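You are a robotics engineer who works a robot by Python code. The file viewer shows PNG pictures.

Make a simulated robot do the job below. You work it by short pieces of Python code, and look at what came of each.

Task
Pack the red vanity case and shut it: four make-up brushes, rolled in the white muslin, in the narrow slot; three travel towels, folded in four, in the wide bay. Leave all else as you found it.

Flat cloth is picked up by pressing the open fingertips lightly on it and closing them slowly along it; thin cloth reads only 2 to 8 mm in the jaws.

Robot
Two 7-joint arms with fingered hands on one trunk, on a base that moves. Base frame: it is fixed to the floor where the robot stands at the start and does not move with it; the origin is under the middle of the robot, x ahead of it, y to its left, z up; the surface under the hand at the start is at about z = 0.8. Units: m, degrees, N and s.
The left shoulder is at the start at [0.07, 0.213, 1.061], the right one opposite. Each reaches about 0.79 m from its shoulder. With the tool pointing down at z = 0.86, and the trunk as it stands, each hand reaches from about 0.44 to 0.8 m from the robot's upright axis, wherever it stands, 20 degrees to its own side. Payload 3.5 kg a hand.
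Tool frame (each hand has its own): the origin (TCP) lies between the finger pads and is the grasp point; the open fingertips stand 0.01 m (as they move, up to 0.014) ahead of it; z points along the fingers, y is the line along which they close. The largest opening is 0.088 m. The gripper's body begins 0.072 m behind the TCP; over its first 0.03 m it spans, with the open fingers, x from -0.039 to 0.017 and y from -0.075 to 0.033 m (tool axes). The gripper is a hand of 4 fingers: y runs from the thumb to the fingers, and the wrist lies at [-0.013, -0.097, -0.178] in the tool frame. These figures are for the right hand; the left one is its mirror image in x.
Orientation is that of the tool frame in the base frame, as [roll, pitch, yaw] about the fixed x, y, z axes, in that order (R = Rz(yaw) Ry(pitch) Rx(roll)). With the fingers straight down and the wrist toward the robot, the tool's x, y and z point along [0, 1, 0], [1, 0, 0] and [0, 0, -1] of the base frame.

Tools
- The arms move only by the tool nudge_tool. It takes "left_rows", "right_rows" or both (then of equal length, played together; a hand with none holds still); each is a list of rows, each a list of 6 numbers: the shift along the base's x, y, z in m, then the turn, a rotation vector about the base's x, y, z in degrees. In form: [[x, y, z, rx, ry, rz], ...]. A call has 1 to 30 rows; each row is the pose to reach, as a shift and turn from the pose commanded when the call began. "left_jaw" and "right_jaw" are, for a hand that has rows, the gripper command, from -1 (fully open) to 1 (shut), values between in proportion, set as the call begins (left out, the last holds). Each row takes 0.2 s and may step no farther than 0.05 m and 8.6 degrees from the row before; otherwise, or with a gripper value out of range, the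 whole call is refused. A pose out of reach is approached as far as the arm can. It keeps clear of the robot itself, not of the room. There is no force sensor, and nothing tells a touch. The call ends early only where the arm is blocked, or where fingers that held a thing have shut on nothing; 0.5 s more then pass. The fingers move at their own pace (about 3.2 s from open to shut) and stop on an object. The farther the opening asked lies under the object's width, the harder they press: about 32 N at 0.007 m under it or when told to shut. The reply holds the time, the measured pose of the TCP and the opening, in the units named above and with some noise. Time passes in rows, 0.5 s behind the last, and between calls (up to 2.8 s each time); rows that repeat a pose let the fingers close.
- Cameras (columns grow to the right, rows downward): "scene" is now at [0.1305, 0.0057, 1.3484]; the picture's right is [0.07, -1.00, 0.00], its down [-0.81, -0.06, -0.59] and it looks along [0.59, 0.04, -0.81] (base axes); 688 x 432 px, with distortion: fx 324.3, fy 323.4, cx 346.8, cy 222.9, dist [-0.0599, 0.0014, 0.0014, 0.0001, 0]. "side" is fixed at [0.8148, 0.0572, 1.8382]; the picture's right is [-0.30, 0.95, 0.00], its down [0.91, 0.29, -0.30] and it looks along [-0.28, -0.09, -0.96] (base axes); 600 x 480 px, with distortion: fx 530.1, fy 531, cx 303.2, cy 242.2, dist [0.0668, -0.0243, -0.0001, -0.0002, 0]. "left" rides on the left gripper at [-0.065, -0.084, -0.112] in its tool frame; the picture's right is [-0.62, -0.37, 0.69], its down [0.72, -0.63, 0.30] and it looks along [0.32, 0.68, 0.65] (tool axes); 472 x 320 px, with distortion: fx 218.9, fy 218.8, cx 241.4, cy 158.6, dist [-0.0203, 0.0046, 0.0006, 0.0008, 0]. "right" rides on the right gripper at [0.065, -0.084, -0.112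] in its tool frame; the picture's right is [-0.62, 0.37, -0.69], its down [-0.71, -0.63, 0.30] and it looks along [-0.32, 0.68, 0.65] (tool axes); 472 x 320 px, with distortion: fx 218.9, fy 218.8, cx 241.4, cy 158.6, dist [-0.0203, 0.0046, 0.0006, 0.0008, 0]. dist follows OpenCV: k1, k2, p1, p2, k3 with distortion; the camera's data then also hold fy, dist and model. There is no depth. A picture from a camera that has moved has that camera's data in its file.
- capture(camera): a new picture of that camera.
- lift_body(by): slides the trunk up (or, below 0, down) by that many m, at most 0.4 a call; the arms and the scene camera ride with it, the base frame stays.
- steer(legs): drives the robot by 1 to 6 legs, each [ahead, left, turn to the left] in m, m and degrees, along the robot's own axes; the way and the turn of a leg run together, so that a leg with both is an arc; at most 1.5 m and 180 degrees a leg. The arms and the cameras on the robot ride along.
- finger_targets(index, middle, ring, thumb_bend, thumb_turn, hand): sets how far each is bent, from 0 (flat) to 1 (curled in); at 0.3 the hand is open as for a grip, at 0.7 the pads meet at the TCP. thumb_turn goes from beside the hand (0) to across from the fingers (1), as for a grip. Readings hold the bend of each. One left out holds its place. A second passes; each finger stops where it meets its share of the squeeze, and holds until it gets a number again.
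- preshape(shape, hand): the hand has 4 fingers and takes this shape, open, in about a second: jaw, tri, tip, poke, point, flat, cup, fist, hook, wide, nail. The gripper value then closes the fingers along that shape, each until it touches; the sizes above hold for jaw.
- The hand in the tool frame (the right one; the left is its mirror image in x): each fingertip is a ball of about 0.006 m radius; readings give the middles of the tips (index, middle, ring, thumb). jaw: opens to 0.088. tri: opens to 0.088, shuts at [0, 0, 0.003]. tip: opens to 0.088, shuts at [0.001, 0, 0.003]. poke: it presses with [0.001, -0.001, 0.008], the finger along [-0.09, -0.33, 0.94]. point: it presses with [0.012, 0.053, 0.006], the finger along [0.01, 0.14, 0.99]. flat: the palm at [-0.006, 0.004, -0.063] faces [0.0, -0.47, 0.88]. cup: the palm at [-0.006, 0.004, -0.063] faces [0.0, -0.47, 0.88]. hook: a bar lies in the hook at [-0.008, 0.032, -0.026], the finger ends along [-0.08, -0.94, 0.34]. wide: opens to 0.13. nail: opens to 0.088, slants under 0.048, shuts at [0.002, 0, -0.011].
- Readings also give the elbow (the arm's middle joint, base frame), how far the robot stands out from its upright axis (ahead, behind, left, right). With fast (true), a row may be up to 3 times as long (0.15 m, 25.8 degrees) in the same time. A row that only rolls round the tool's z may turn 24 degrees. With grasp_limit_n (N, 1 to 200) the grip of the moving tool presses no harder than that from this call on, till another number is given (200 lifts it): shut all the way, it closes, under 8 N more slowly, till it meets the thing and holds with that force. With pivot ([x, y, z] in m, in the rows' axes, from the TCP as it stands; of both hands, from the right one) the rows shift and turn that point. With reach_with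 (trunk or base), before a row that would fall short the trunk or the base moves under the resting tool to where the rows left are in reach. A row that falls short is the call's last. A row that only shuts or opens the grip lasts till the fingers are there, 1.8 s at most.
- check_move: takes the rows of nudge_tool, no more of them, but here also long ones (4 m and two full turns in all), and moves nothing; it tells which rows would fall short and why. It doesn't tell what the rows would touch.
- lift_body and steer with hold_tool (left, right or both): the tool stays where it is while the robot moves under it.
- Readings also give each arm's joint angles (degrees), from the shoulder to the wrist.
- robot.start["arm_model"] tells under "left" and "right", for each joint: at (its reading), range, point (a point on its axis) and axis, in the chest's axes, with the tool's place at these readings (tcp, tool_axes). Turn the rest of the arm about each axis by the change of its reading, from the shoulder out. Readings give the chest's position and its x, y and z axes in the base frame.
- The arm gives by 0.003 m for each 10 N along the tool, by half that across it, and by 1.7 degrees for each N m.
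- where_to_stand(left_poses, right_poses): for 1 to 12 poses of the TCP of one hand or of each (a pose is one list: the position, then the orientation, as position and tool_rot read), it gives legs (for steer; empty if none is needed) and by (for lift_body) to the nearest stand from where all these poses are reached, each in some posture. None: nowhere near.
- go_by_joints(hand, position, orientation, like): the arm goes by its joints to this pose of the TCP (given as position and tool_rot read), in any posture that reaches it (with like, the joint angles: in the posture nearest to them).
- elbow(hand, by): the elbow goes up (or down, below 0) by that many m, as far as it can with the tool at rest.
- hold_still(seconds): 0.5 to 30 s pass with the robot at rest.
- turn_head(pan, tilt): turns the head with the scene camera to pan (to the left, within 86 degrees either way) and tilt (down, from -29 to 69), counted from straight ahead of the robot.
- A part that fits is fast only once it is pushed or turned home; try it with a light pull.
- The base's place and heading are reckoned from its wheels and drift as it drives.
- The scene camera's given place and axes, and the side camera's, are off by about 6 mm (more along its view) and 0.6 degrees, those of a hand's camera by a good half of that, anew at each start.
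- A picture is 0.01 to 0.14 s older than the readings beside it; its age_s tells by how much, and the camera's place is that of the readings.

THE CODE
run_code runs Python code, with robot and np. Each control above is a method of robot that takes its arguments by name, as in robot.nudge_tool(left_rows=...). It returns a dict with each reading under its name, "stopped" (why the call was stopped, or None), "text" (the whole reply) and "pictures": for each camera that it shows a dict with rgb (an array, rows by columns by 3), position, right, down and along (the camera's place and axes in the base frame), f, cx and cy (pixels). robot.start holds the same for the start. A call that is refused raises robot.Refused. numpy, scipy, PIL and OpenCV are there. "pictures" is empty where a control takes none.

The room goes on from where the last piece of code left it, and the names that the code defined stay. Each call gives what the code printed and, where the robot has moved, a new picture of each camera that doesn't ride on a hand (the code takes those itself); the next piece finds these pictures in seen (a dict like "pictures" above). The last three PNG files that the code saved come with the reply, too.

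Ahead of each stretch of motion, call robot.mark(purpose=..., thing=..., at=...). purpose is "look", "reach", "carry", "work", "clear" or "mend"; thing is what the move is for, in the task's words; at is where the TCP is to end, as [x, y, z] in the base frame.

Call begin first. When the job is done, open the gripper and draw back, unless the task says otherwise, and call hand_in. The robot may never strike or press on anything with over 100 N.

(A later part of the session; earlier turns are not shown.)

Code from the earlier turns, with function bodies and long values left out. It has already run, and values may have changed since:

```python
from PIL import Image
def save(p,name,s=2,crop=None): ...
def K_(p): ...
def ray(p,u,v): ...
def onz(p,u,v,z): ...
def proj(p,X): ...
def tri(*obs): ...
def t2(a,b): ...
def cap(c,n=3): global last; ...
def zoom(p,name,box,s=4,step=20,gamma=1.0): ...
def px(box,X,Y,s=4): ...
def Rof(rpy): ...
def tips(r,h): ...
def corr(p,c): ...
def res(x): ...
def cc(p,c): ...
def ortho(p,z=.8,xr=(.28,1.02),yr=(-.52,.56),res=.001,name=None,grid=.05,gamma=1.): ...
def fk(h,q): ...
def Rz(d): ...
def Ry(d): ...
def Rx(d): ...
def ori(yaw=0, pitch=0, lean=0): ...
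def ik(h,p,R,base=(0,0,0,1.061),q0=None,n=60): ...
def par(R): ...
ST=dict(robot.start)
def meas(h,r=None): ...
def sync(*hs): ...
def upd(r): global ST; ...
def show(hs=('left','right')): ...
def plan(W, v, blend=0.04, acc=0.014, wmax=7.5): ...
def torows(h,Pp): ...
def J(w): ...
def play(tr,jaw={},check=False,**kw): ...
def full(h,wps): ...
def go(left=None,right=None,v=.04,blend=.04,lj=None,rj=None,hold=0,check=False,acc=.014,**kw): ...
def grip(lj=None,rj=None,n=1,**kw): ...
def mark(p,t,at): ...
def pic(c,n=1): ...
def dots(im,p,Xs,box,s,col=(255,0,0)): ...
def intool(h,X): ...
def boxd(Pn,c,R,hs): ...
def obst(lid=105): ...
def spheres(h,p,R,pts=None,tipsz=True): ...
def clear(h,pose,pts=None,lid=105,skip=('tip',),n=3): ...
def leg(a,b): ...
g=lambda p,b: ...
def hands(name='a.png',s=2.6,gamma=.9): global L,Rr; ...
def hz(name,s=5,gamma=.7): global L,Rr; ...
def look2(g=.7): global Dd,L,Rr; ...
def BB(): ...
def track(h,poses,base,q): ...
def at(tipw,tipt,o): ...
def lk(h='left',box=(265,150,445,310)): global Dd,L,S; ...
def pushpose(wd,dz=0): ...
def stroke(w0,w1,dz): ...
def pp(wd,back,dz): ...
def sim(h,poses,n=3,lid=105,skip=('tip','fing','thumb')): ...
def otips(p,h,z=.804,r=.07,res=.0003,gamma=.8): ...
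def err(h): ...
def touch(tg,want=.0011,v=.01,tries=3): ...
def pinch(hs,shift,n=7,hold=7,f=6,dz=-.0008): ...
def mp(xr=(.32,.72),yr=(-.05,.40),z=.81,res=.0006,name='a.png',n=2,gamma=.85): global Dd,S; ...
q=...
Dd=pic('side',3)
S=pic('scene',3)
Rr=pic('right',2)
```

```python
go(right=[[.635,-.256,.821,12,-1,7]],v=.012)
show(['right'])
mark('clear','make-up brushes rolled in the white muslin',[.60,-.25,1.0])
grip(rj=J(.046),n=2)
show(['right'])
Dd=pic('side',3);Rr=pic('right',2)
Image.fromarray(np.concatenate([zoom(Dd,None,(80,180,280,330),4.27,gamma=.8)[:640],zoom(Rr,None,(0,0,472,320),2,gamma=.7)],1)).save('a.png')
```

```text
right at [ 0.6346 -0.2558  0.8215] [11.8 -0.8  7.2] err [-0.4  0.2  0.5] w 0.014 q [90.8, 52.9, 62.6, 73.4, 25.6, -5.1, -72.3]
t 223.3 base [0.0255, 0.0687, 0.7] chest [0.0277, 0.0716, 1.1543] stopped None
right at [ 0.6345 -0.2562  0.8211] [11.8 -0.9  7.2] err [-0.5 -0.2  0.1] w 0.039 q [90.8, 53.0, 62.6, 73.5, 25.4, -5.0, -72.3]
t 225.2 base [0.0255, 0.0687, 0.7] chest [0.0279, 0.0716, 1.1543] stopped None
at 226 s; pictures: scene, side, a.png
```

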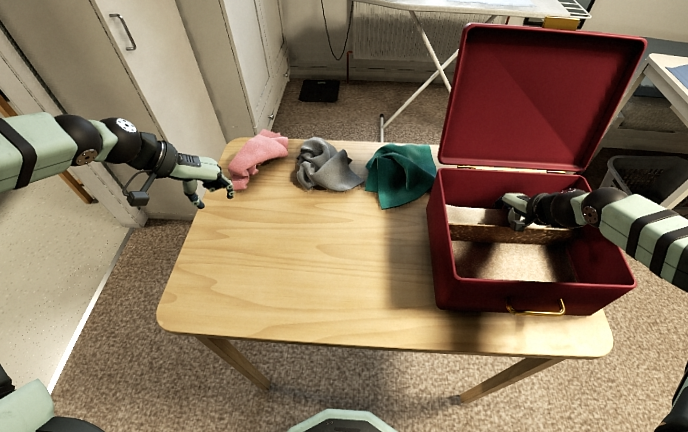

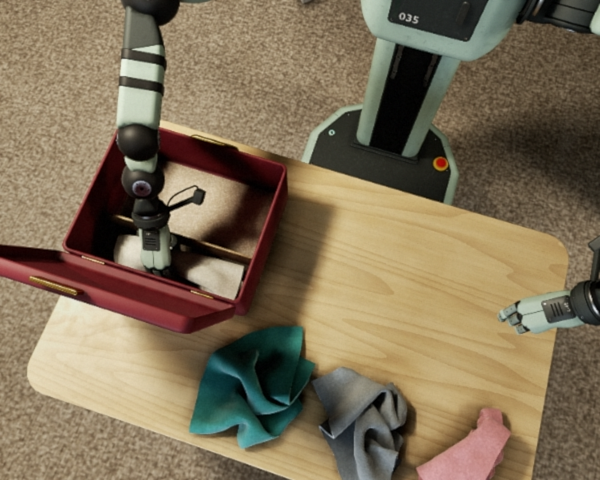

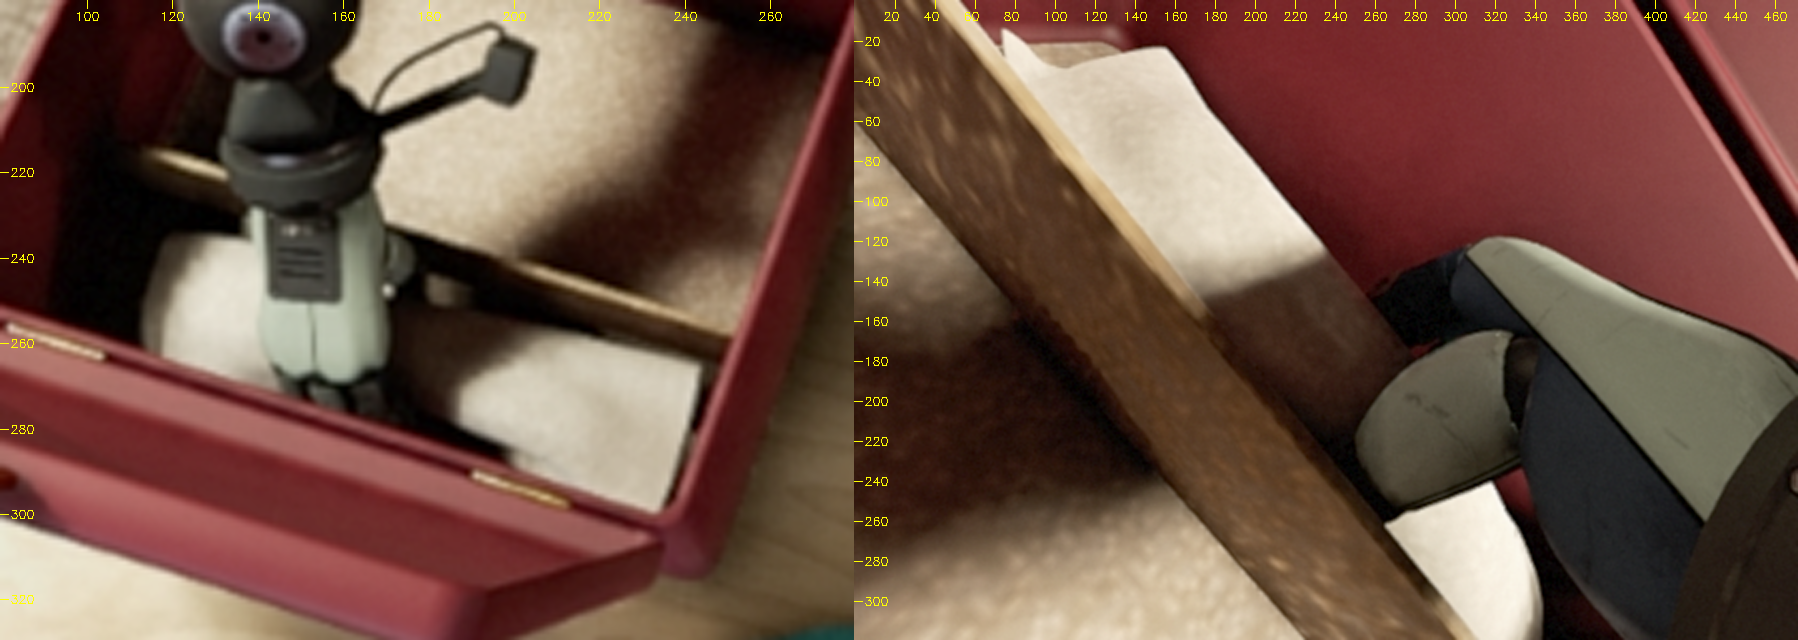

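```python
go(right=[[.635,-.256,.89,12,-1,7],[.61,-.24,1.0,10,0,7]],v=.025,blend=.03,acc=.008)
show(['right'])
Dd=pic('side',3);Rr=pic('right',2);S=pic('scene',3)
Image.fromarray(np.concatenate([zoom(Dd,None,(80,180,280,330),4.27,gamma=.8)[:640],zoom(Rr,None,(0,0,472,320),2,gamma=.7)],1)).save('a.png')
Image.fromarray(np.concatenate([ortho(Dd,.815,(.62,.98),(-.16,.5),.0004),ortho(S,.815,(.62,.98),(-.16,.5),.0004)],0)).save('b.png')
```

```text
right at [ 0.6089 -0.2399  0.9999] [10.1 -0.1  7.1] err [-1.1  0.1 -0.1] w 0.0455 q [117.8, 58.1, 65.7, 88.2, 52.6, -6.3, -63.3]
t 228.5 base [0.0255, 0.0687, 0.7] chest [0.0273, 0.0719, 1.151] stopped None
at 229 s; pictures: scene, side, a.png, b.png
```

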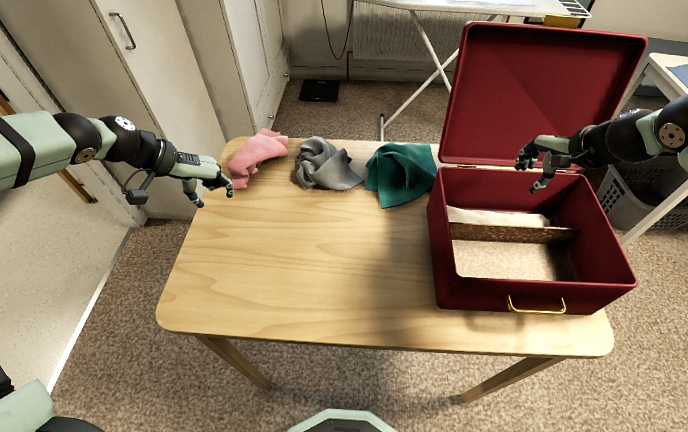

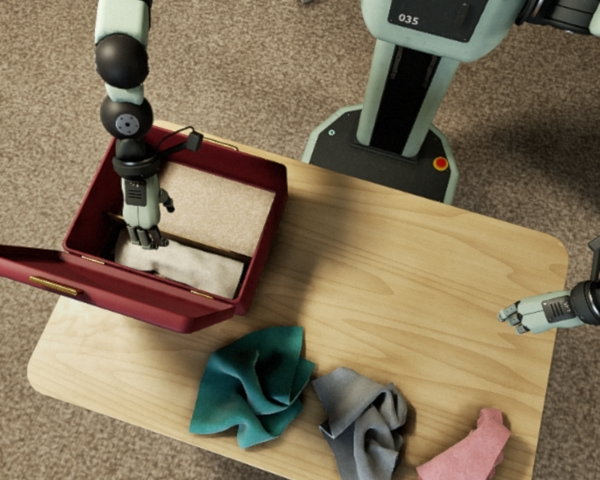

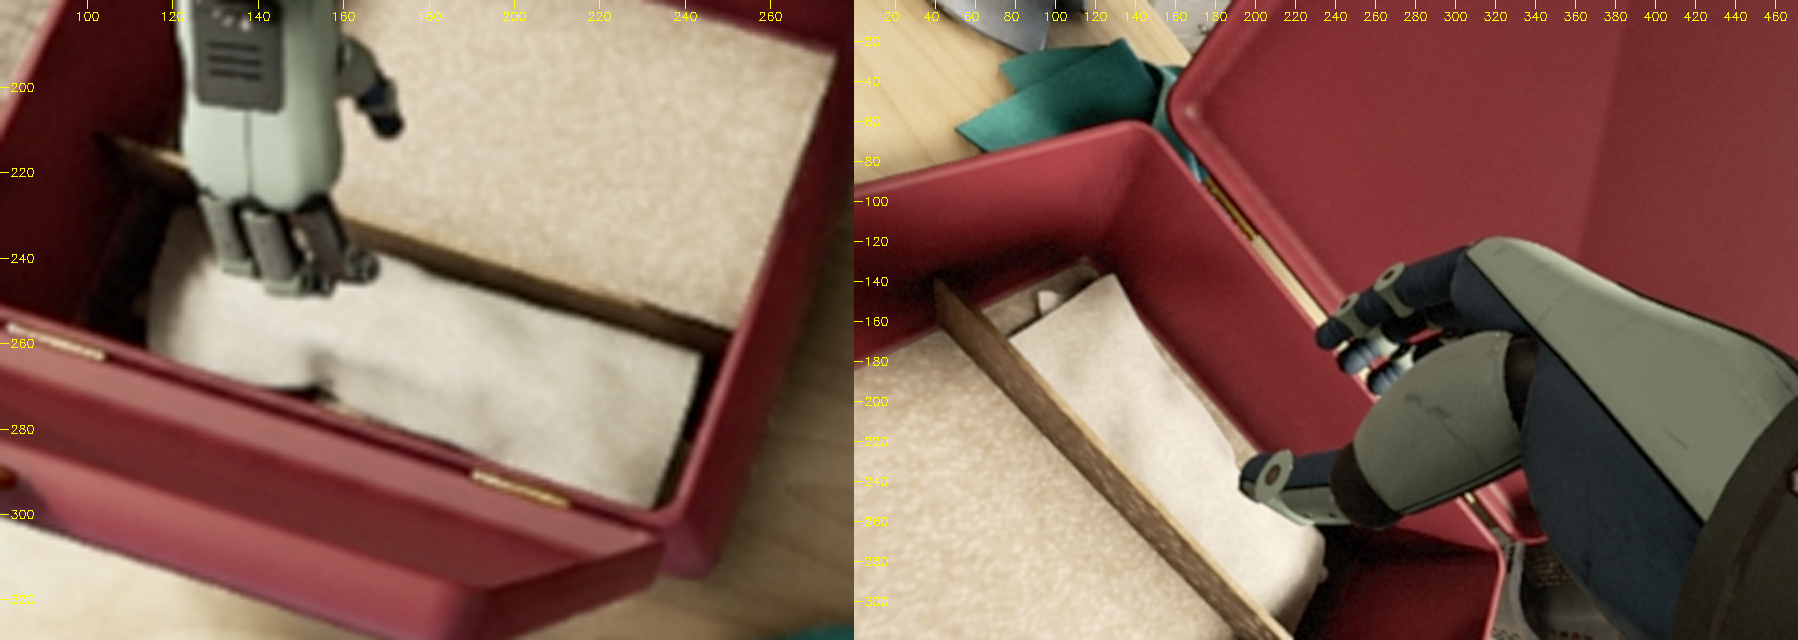

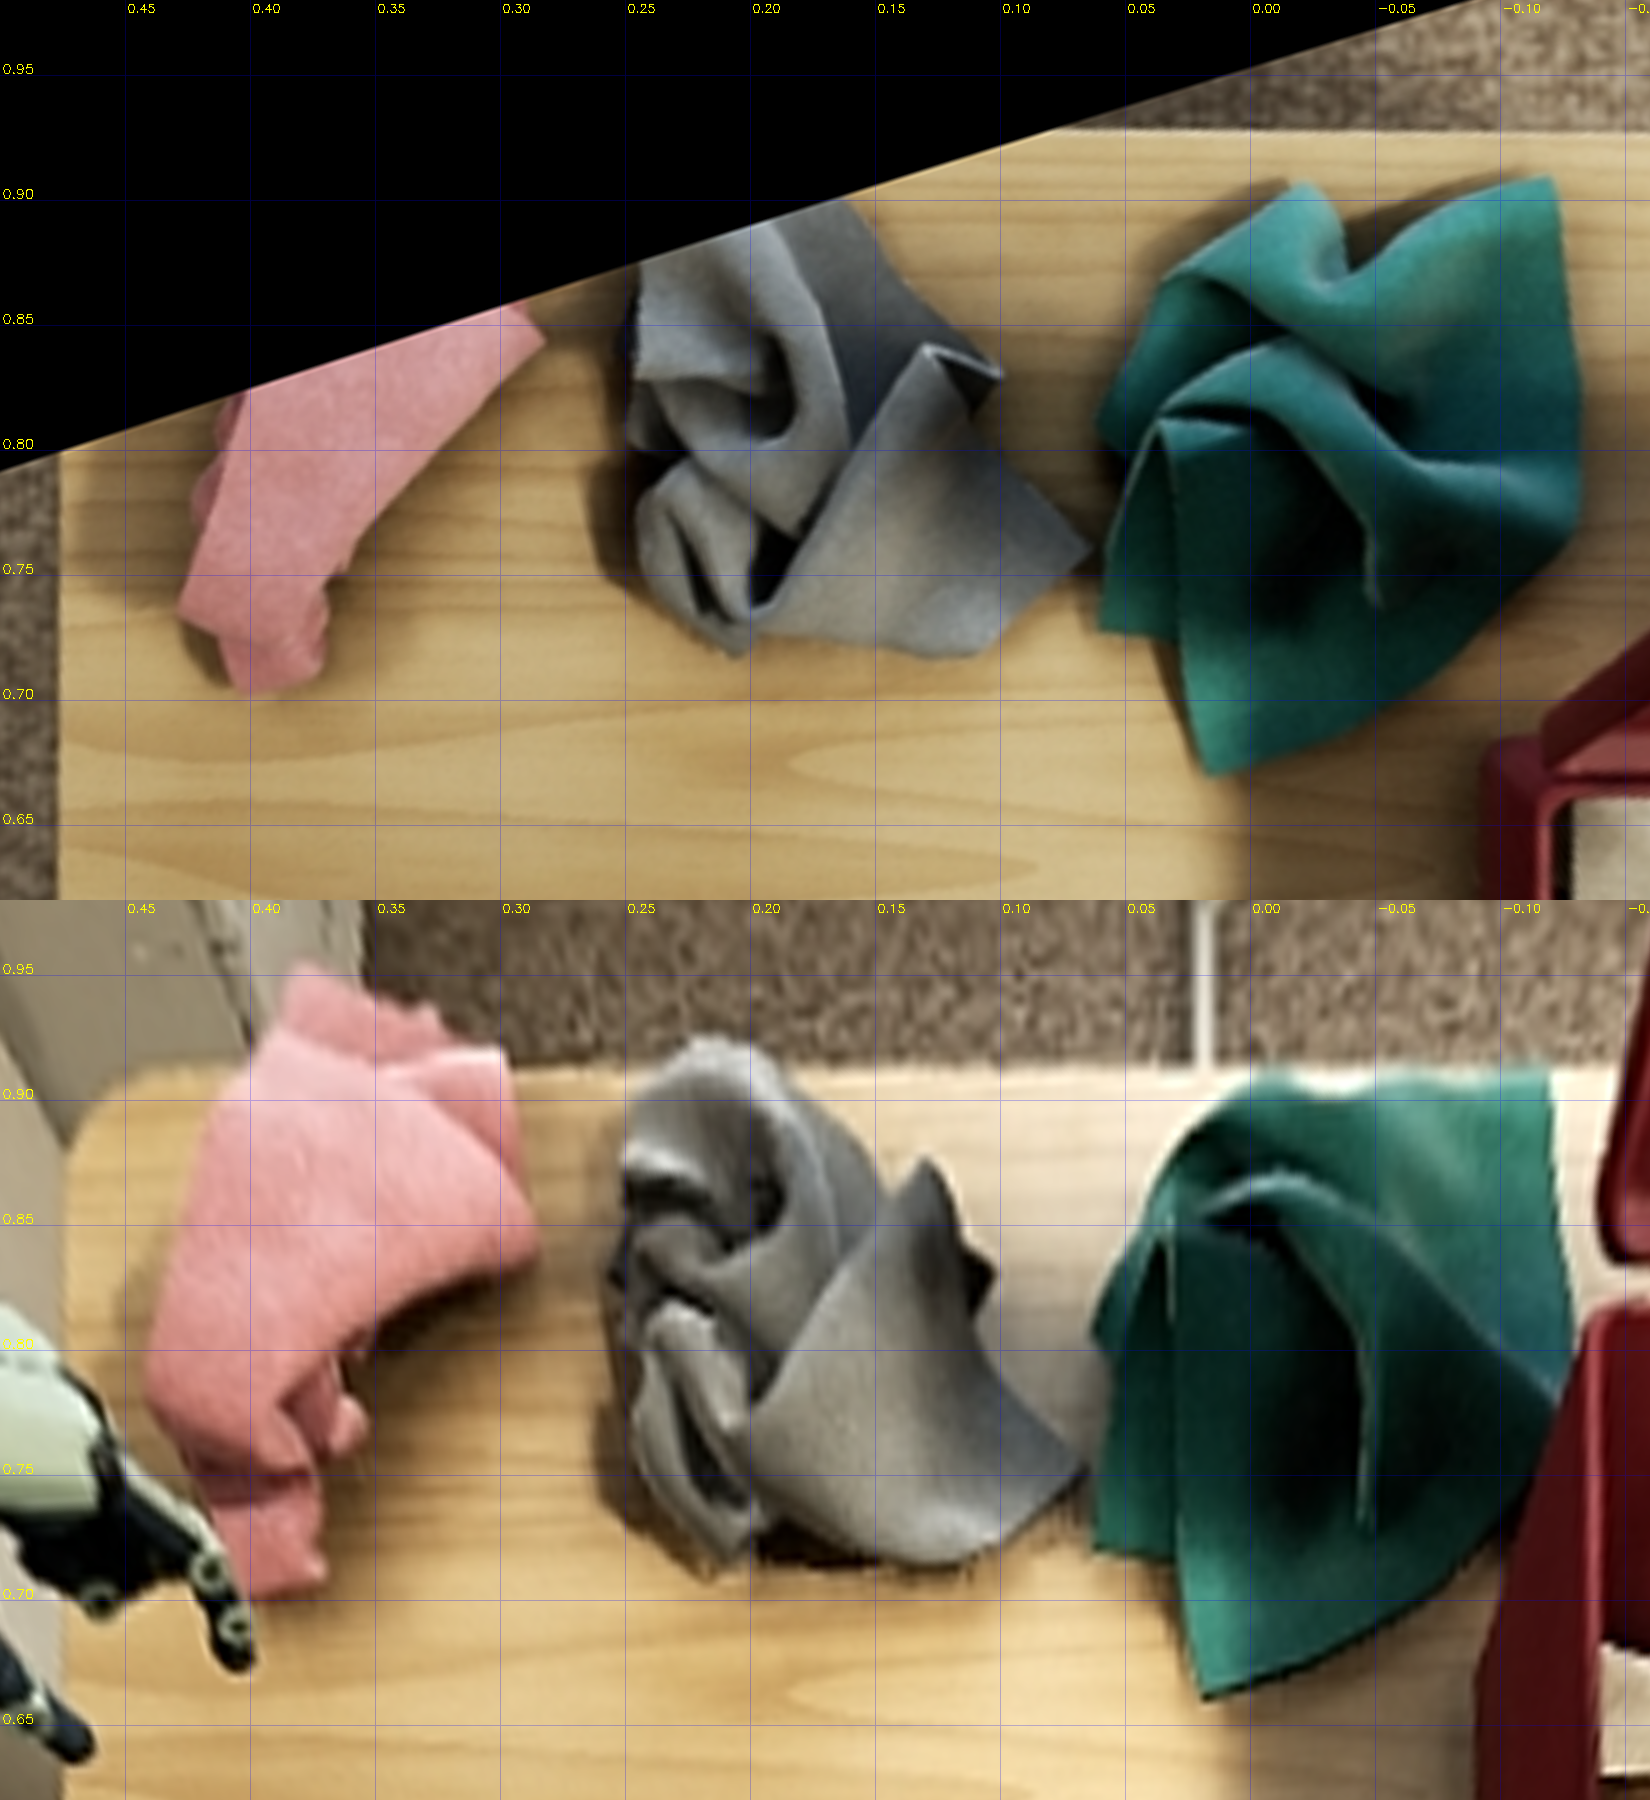

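```python
print(ST['left_fingertips'],ST['left_bend'])
Image.fromarray(np.concatenate([zoom(Dd,None,(180,315,330,460),6,step=10,gamma=.6),zoom(S,None,(355,135,445,222),10,step=10,gamma=.6)],1)).save('a.png')
sim('right',[[.61,-.06,1.0,5,0,7],[.69,.0,.90,-5,0,3],[.70,.007,.812,-5,0,0],[.64,.05,1.05,10,0,0],[.42,.08,.95,20,0,0]])
ortho(Dd,.94,(.38,.74),(-.46,-.05),.0005,'b.png');
```

```text
[[-0.0005, 0.0286, 0.0027], [0.0065, -0.0034, -0.0401], [0.0208, -0.0064, -0.0459], [0.0007, -0.0294, 0.0027]] [0.49, 0.93, 0.95, 0.5, 1.0]
right [0.61, -0.06, 1.0, 5.0, 0.0, 7.0] e 0.0 [114, 35, 71, 96, 58, 8, -31] elb [ 0.34 -0.29  1.25] (0.072, 'lid', 'palm')
right [0.69, 0.0, 0.9, -5.0, 0.0, 3.0] e 0.0001 [99, 9, 65, 61, 53, 11, -30] elb [ 0.39 -0.16  1.19] (0.038, 'lid', 'palm')
right [0.7, 0.007, 0.812, -5.0, 0.0, 0.0] e 0.0001 [88, 1, 60, 45, 45, 11, -34] elb [ 0.39 -0.12  1.13] (0.046, 'lwall', 'flange')
right [0.64, 0.05, 1.05, 10.0, 0.0, 0.0] e 0.0002 [117, 9, 73, 71, 64, 0, -35] elb [ 0.36 -0.16  1.28] (0.063, 'lwall', 'flange')
right [0.42, 0.08, 0.95, 20.0, 0.0, 0.0] e 0.0001 [115, 12, 77, 129, 74, 23, 8] elb [ 0.37 -0.17  1.27] (0.152, 'front', 'palm')
at 229 s; pictures: a.png, b.png
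```

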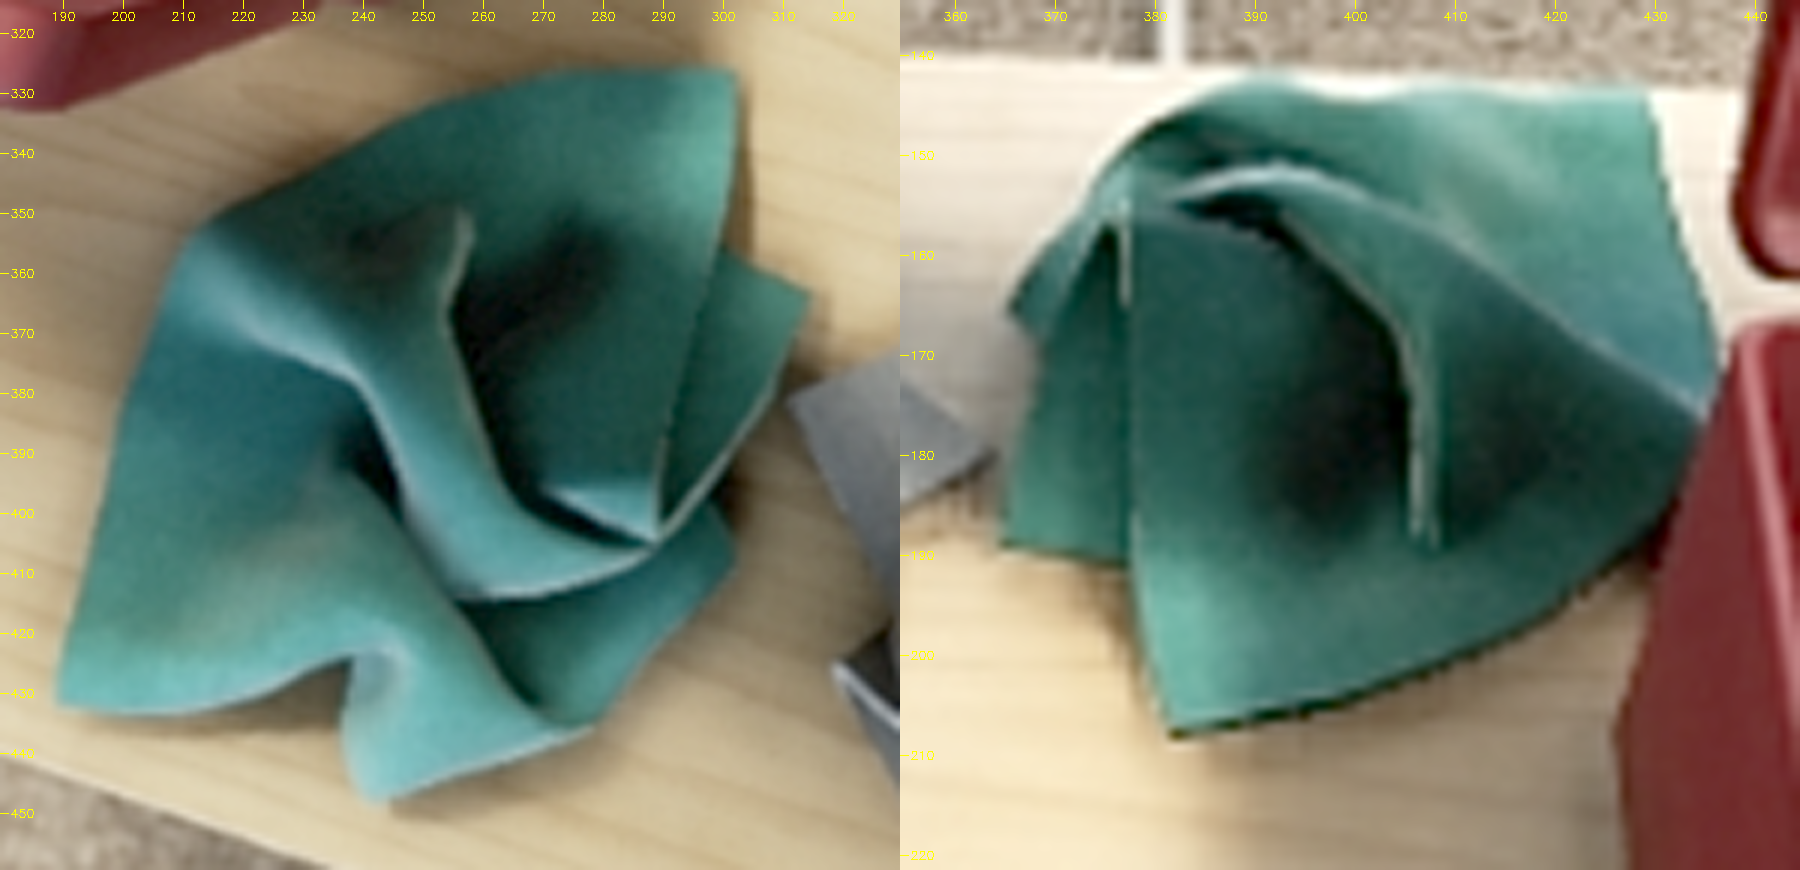

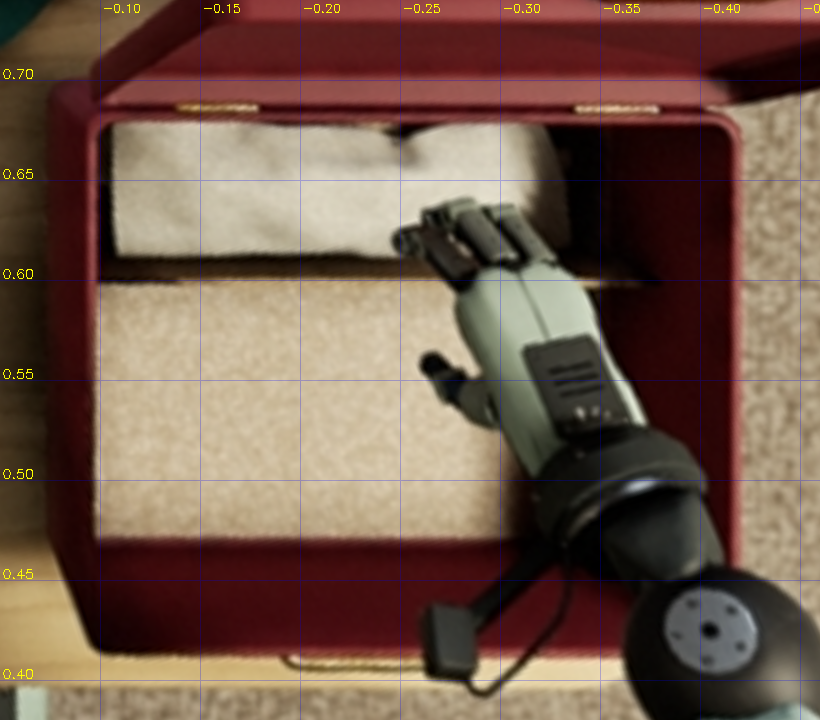

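```python
mark('reach','teal travel towel',[.705,.008,.813])
upd(robot.preshape(shape='tip',hand='right'))
go(right=[[.61,-.06,1.0,5,0,7],[.695,.003,.90,-3,0,2],[.705,.008,.835,-3,0,0]],v=.045,blend=.05,rj=J(.038))
show(['right']);print(tips(ST,'right'))
Rr=pic('right',2);Dd=pic('side',2)
Image.fromarray(np.concatenate([zoom(Rr,None,(80,60,340,300),3.5,gamma=.6),ortho(Rr,.806,(.63,.798),(-.07,.09),.0002,grid=.02,gamma=.6)[:840]],1)).save('a.png')
```

```text
right at [0.7047 0.0081 0.8353] [-3.1  0.2 -0.2] err [-0.3  0.1  0.3] w 0.0377 q [91.9, 1.9, 59.3, 47.4, 46.2, 8.8, -34.7]
t 232.8 base [0.0255, 0.0687, 0.7] chest [0.0279, 0.0732, 1.1509] stopped None
[[ 7.29524598e-01  6.24332791e-03  8.32014868e-01]
 [ 7.02197417e-01 -3.54687216e-05  8.75736509e-01]
 [ 6.97765292e-01 -1.19922169e-02  8.81792286e-01]
 [ 6.79341174e-01  9.66734481e-03  8.33487987e-01]]
at 233 s; pictures: scene, side, a.png
```

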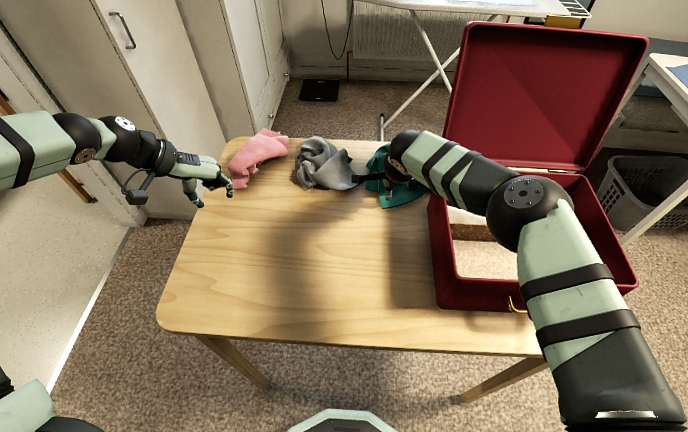

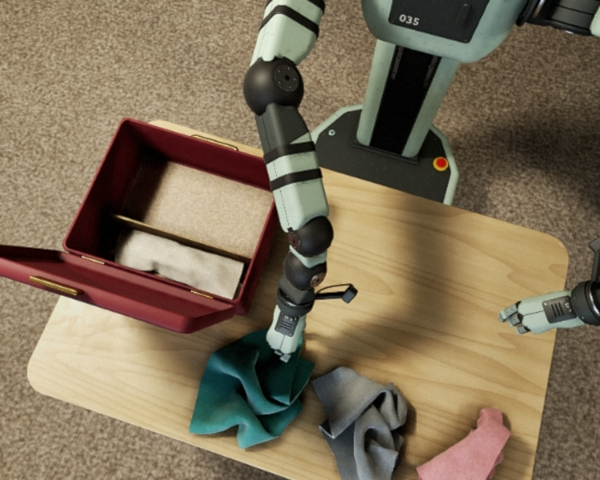

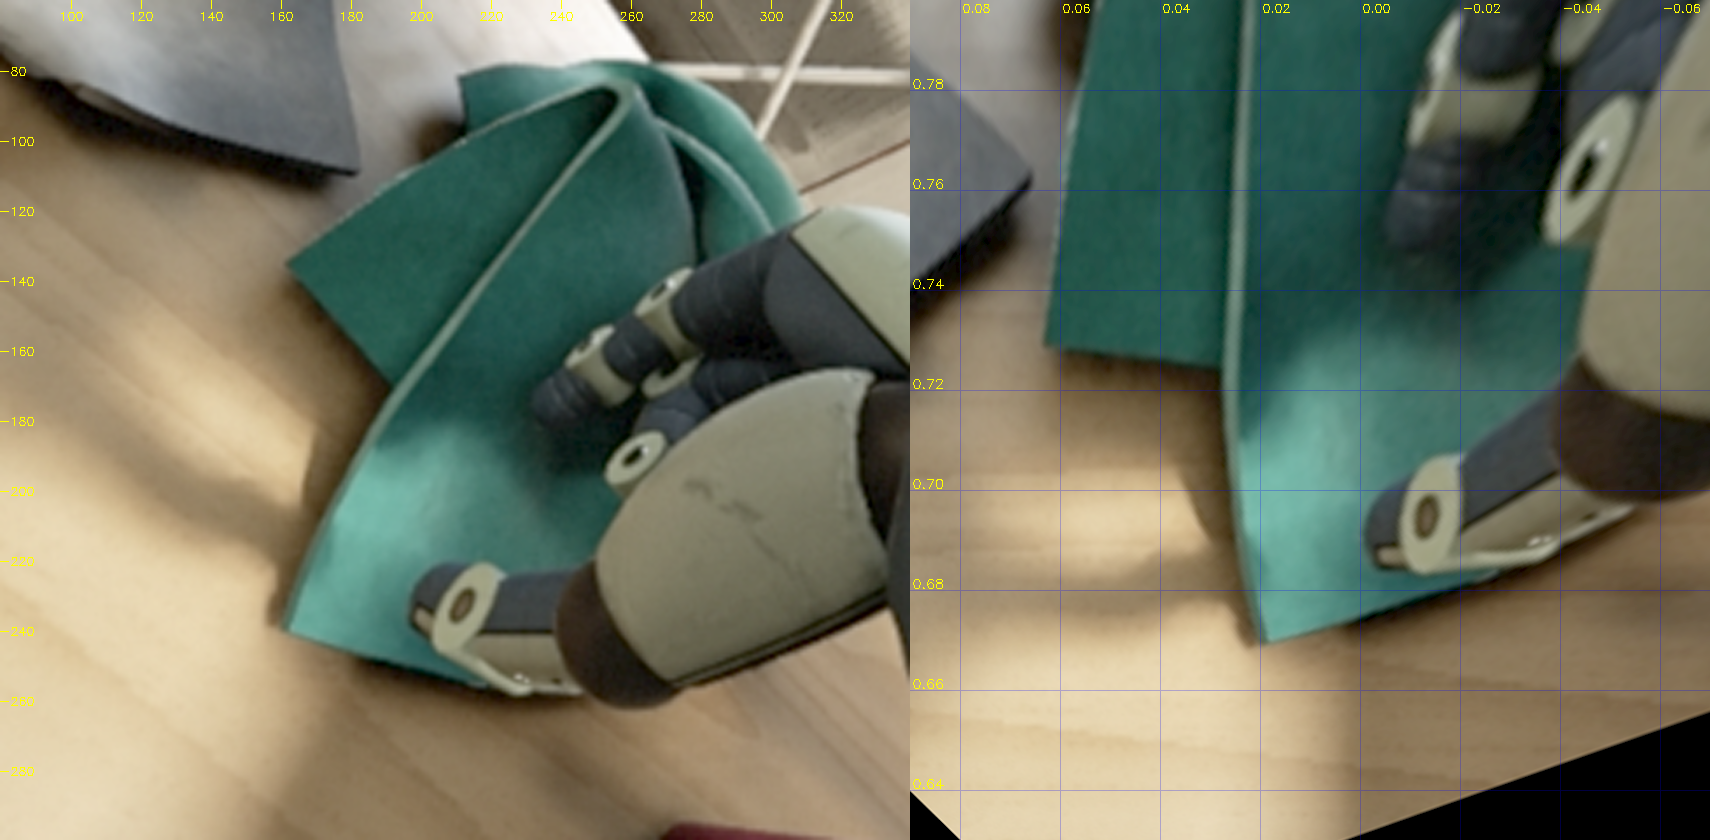

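```python
touch({'right':[.7045,.0125,.8125,2,0,0]},v=.012)
show(['right'])
pinch(['right'],0.0,n=5,hold=4,f=7)
show(['right']);print(tips(ST,'right'))
Rr=pic('right',2)
zoom(Rr,'a.png',(80,60,340,300),3.5,gamma=.6);
```

```text
{'right': (np.float64(0.8147), np.float64(2.2))}
right at [0.7041 0.0119 0.8147] [ 1.9 -0.4 -0.3] err [-0.4 -0.6  2.2] w 0.038 q [89.7, 2.3, 57.1, 47.3, 40.5, 7.9, -38.6]
t 233.8 base [0.0255, 0.0687, 0.7] chest [0.0275, 0.073, 1.151] stopped None
right at [0.7048 0.0117 0.8147] [ 1.8 -0.1 -0.3] err [ 0.3 -0.8  3. ] w 0.0 q [89.6, 1.9, 57.0, 46.2, 40.7, 7.2, -38.8]
t 237.9 base [0.0255, 0.0687, 0.7] chest [0.0272, 0.073, 1.1509] stopped None
[[ 0.71165273  0.01359004  0.80970322]
 [ 0.70289496  0.00589654  0.86422717]
 [ 0.7018734  -0.00961787  0.86910564]
 [ 0.69638019  0.01241537  0.81078016]]
at 238 s; pictures: scene, side, a.png
```

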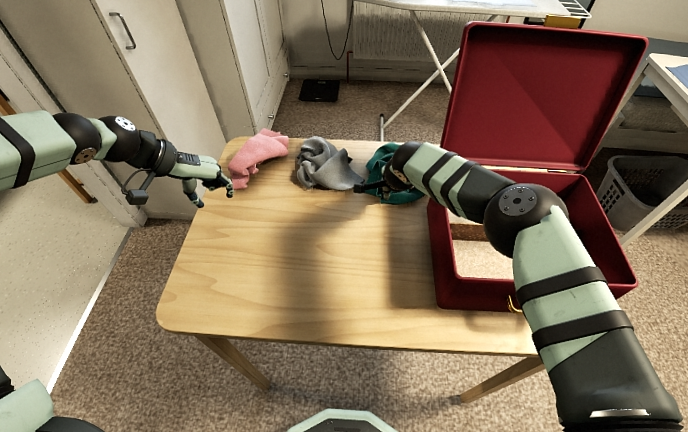

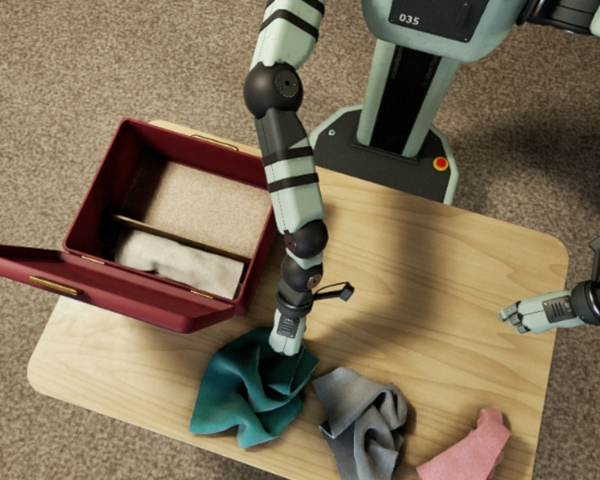

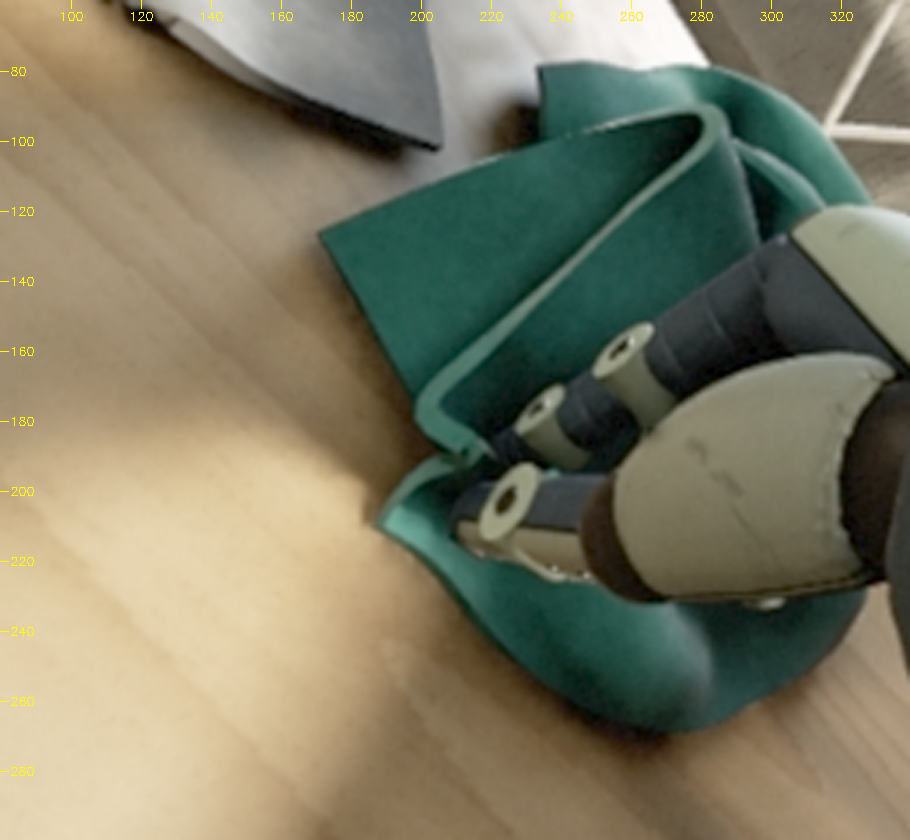

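```python
mark('carry','teal travel towel',[.43,.08,.95])
go(right=[[.70,.02,.88,2,0,0],[.66,.05,1.02,5,0,0]],v=.035,blend=.04,acc=.01)
show(['right'])
Rr=pic('right',2);Dd=pic('side',2);S=pic('scene',2)
Image.fromarray(np.concatenate([zoom(Rr,None,(0,0,472,320),2,gamma=.6),zoom(Dd,None,(180,280,380,480),3.2,gamma=.6)],1)).save('a.png')
```

```text
right at [0.6593 0.0501 1.0206] [ 5.  -0.  -0.3] err [-0.7  0.1  0.6] w 0.0 q [113.7, 6.5, 71.3, 65.9, 64.0, 2.9, -33.1]
t 240.2 base [0.0255, 0.0687, 0.7] chest [0.0279, 0.0732, 1.1503] stopped None
at 241 s; pictures: scene, side, a.png
```

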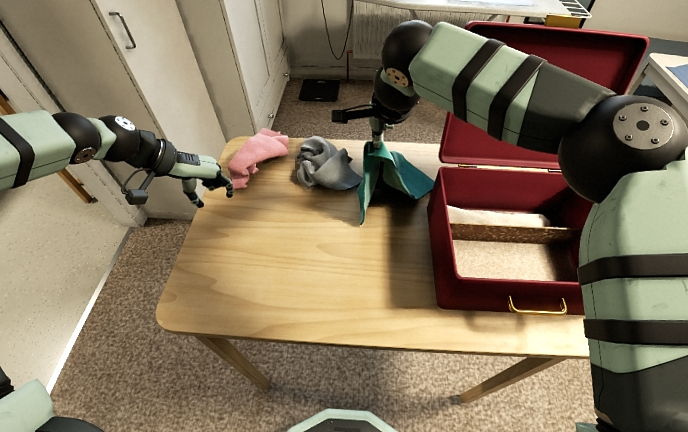

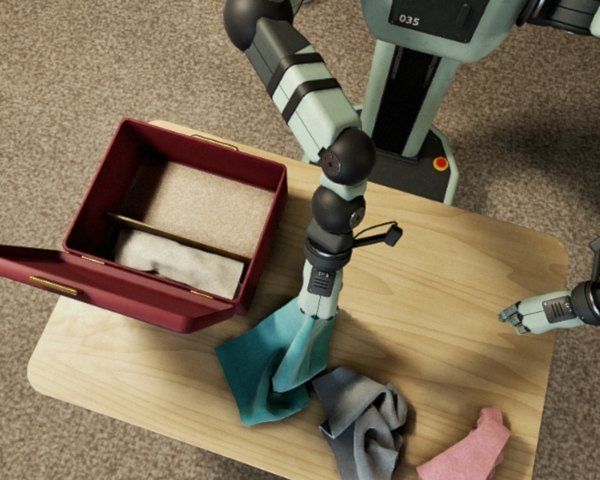

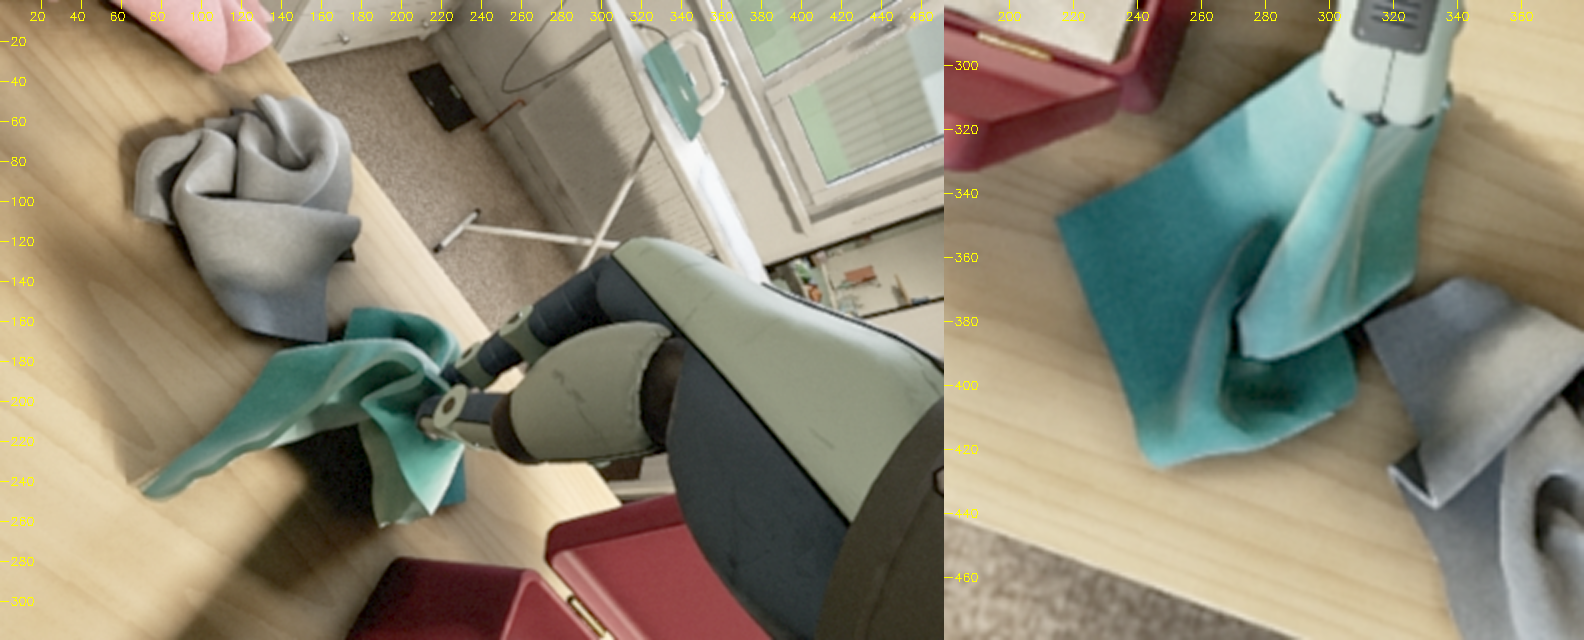

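```python
go(right=[[.60,.17,1.10,10,0,0],[.53,.16,1.08,15,0,0],[.42,.06,.93,25,0,0]],v=.04,blend=.06,acc=.012)
show(['right'])
Rr=pic('right',2)
mp((.33,.9),(-.1,.45),.808,.0006)
zoom(Rr,'b.png',(0,0,472,320),2,gamma=.6);
```

```text
right at [0.4188 0.0596 0.9309] [24.9  0.2  0. ] err [-1.2 -0.4  0.9] w 0.0 q [116.0, 17.4, 69.7, 132.8, 63.8, 26.7, -1.3]
t 244.8 base [0.0255, 0.0687, 0.7] chest [0.0272, 0.073, 1.1513] stopped None
at 245 s; pictures: scene, side, a.png, b.png
```

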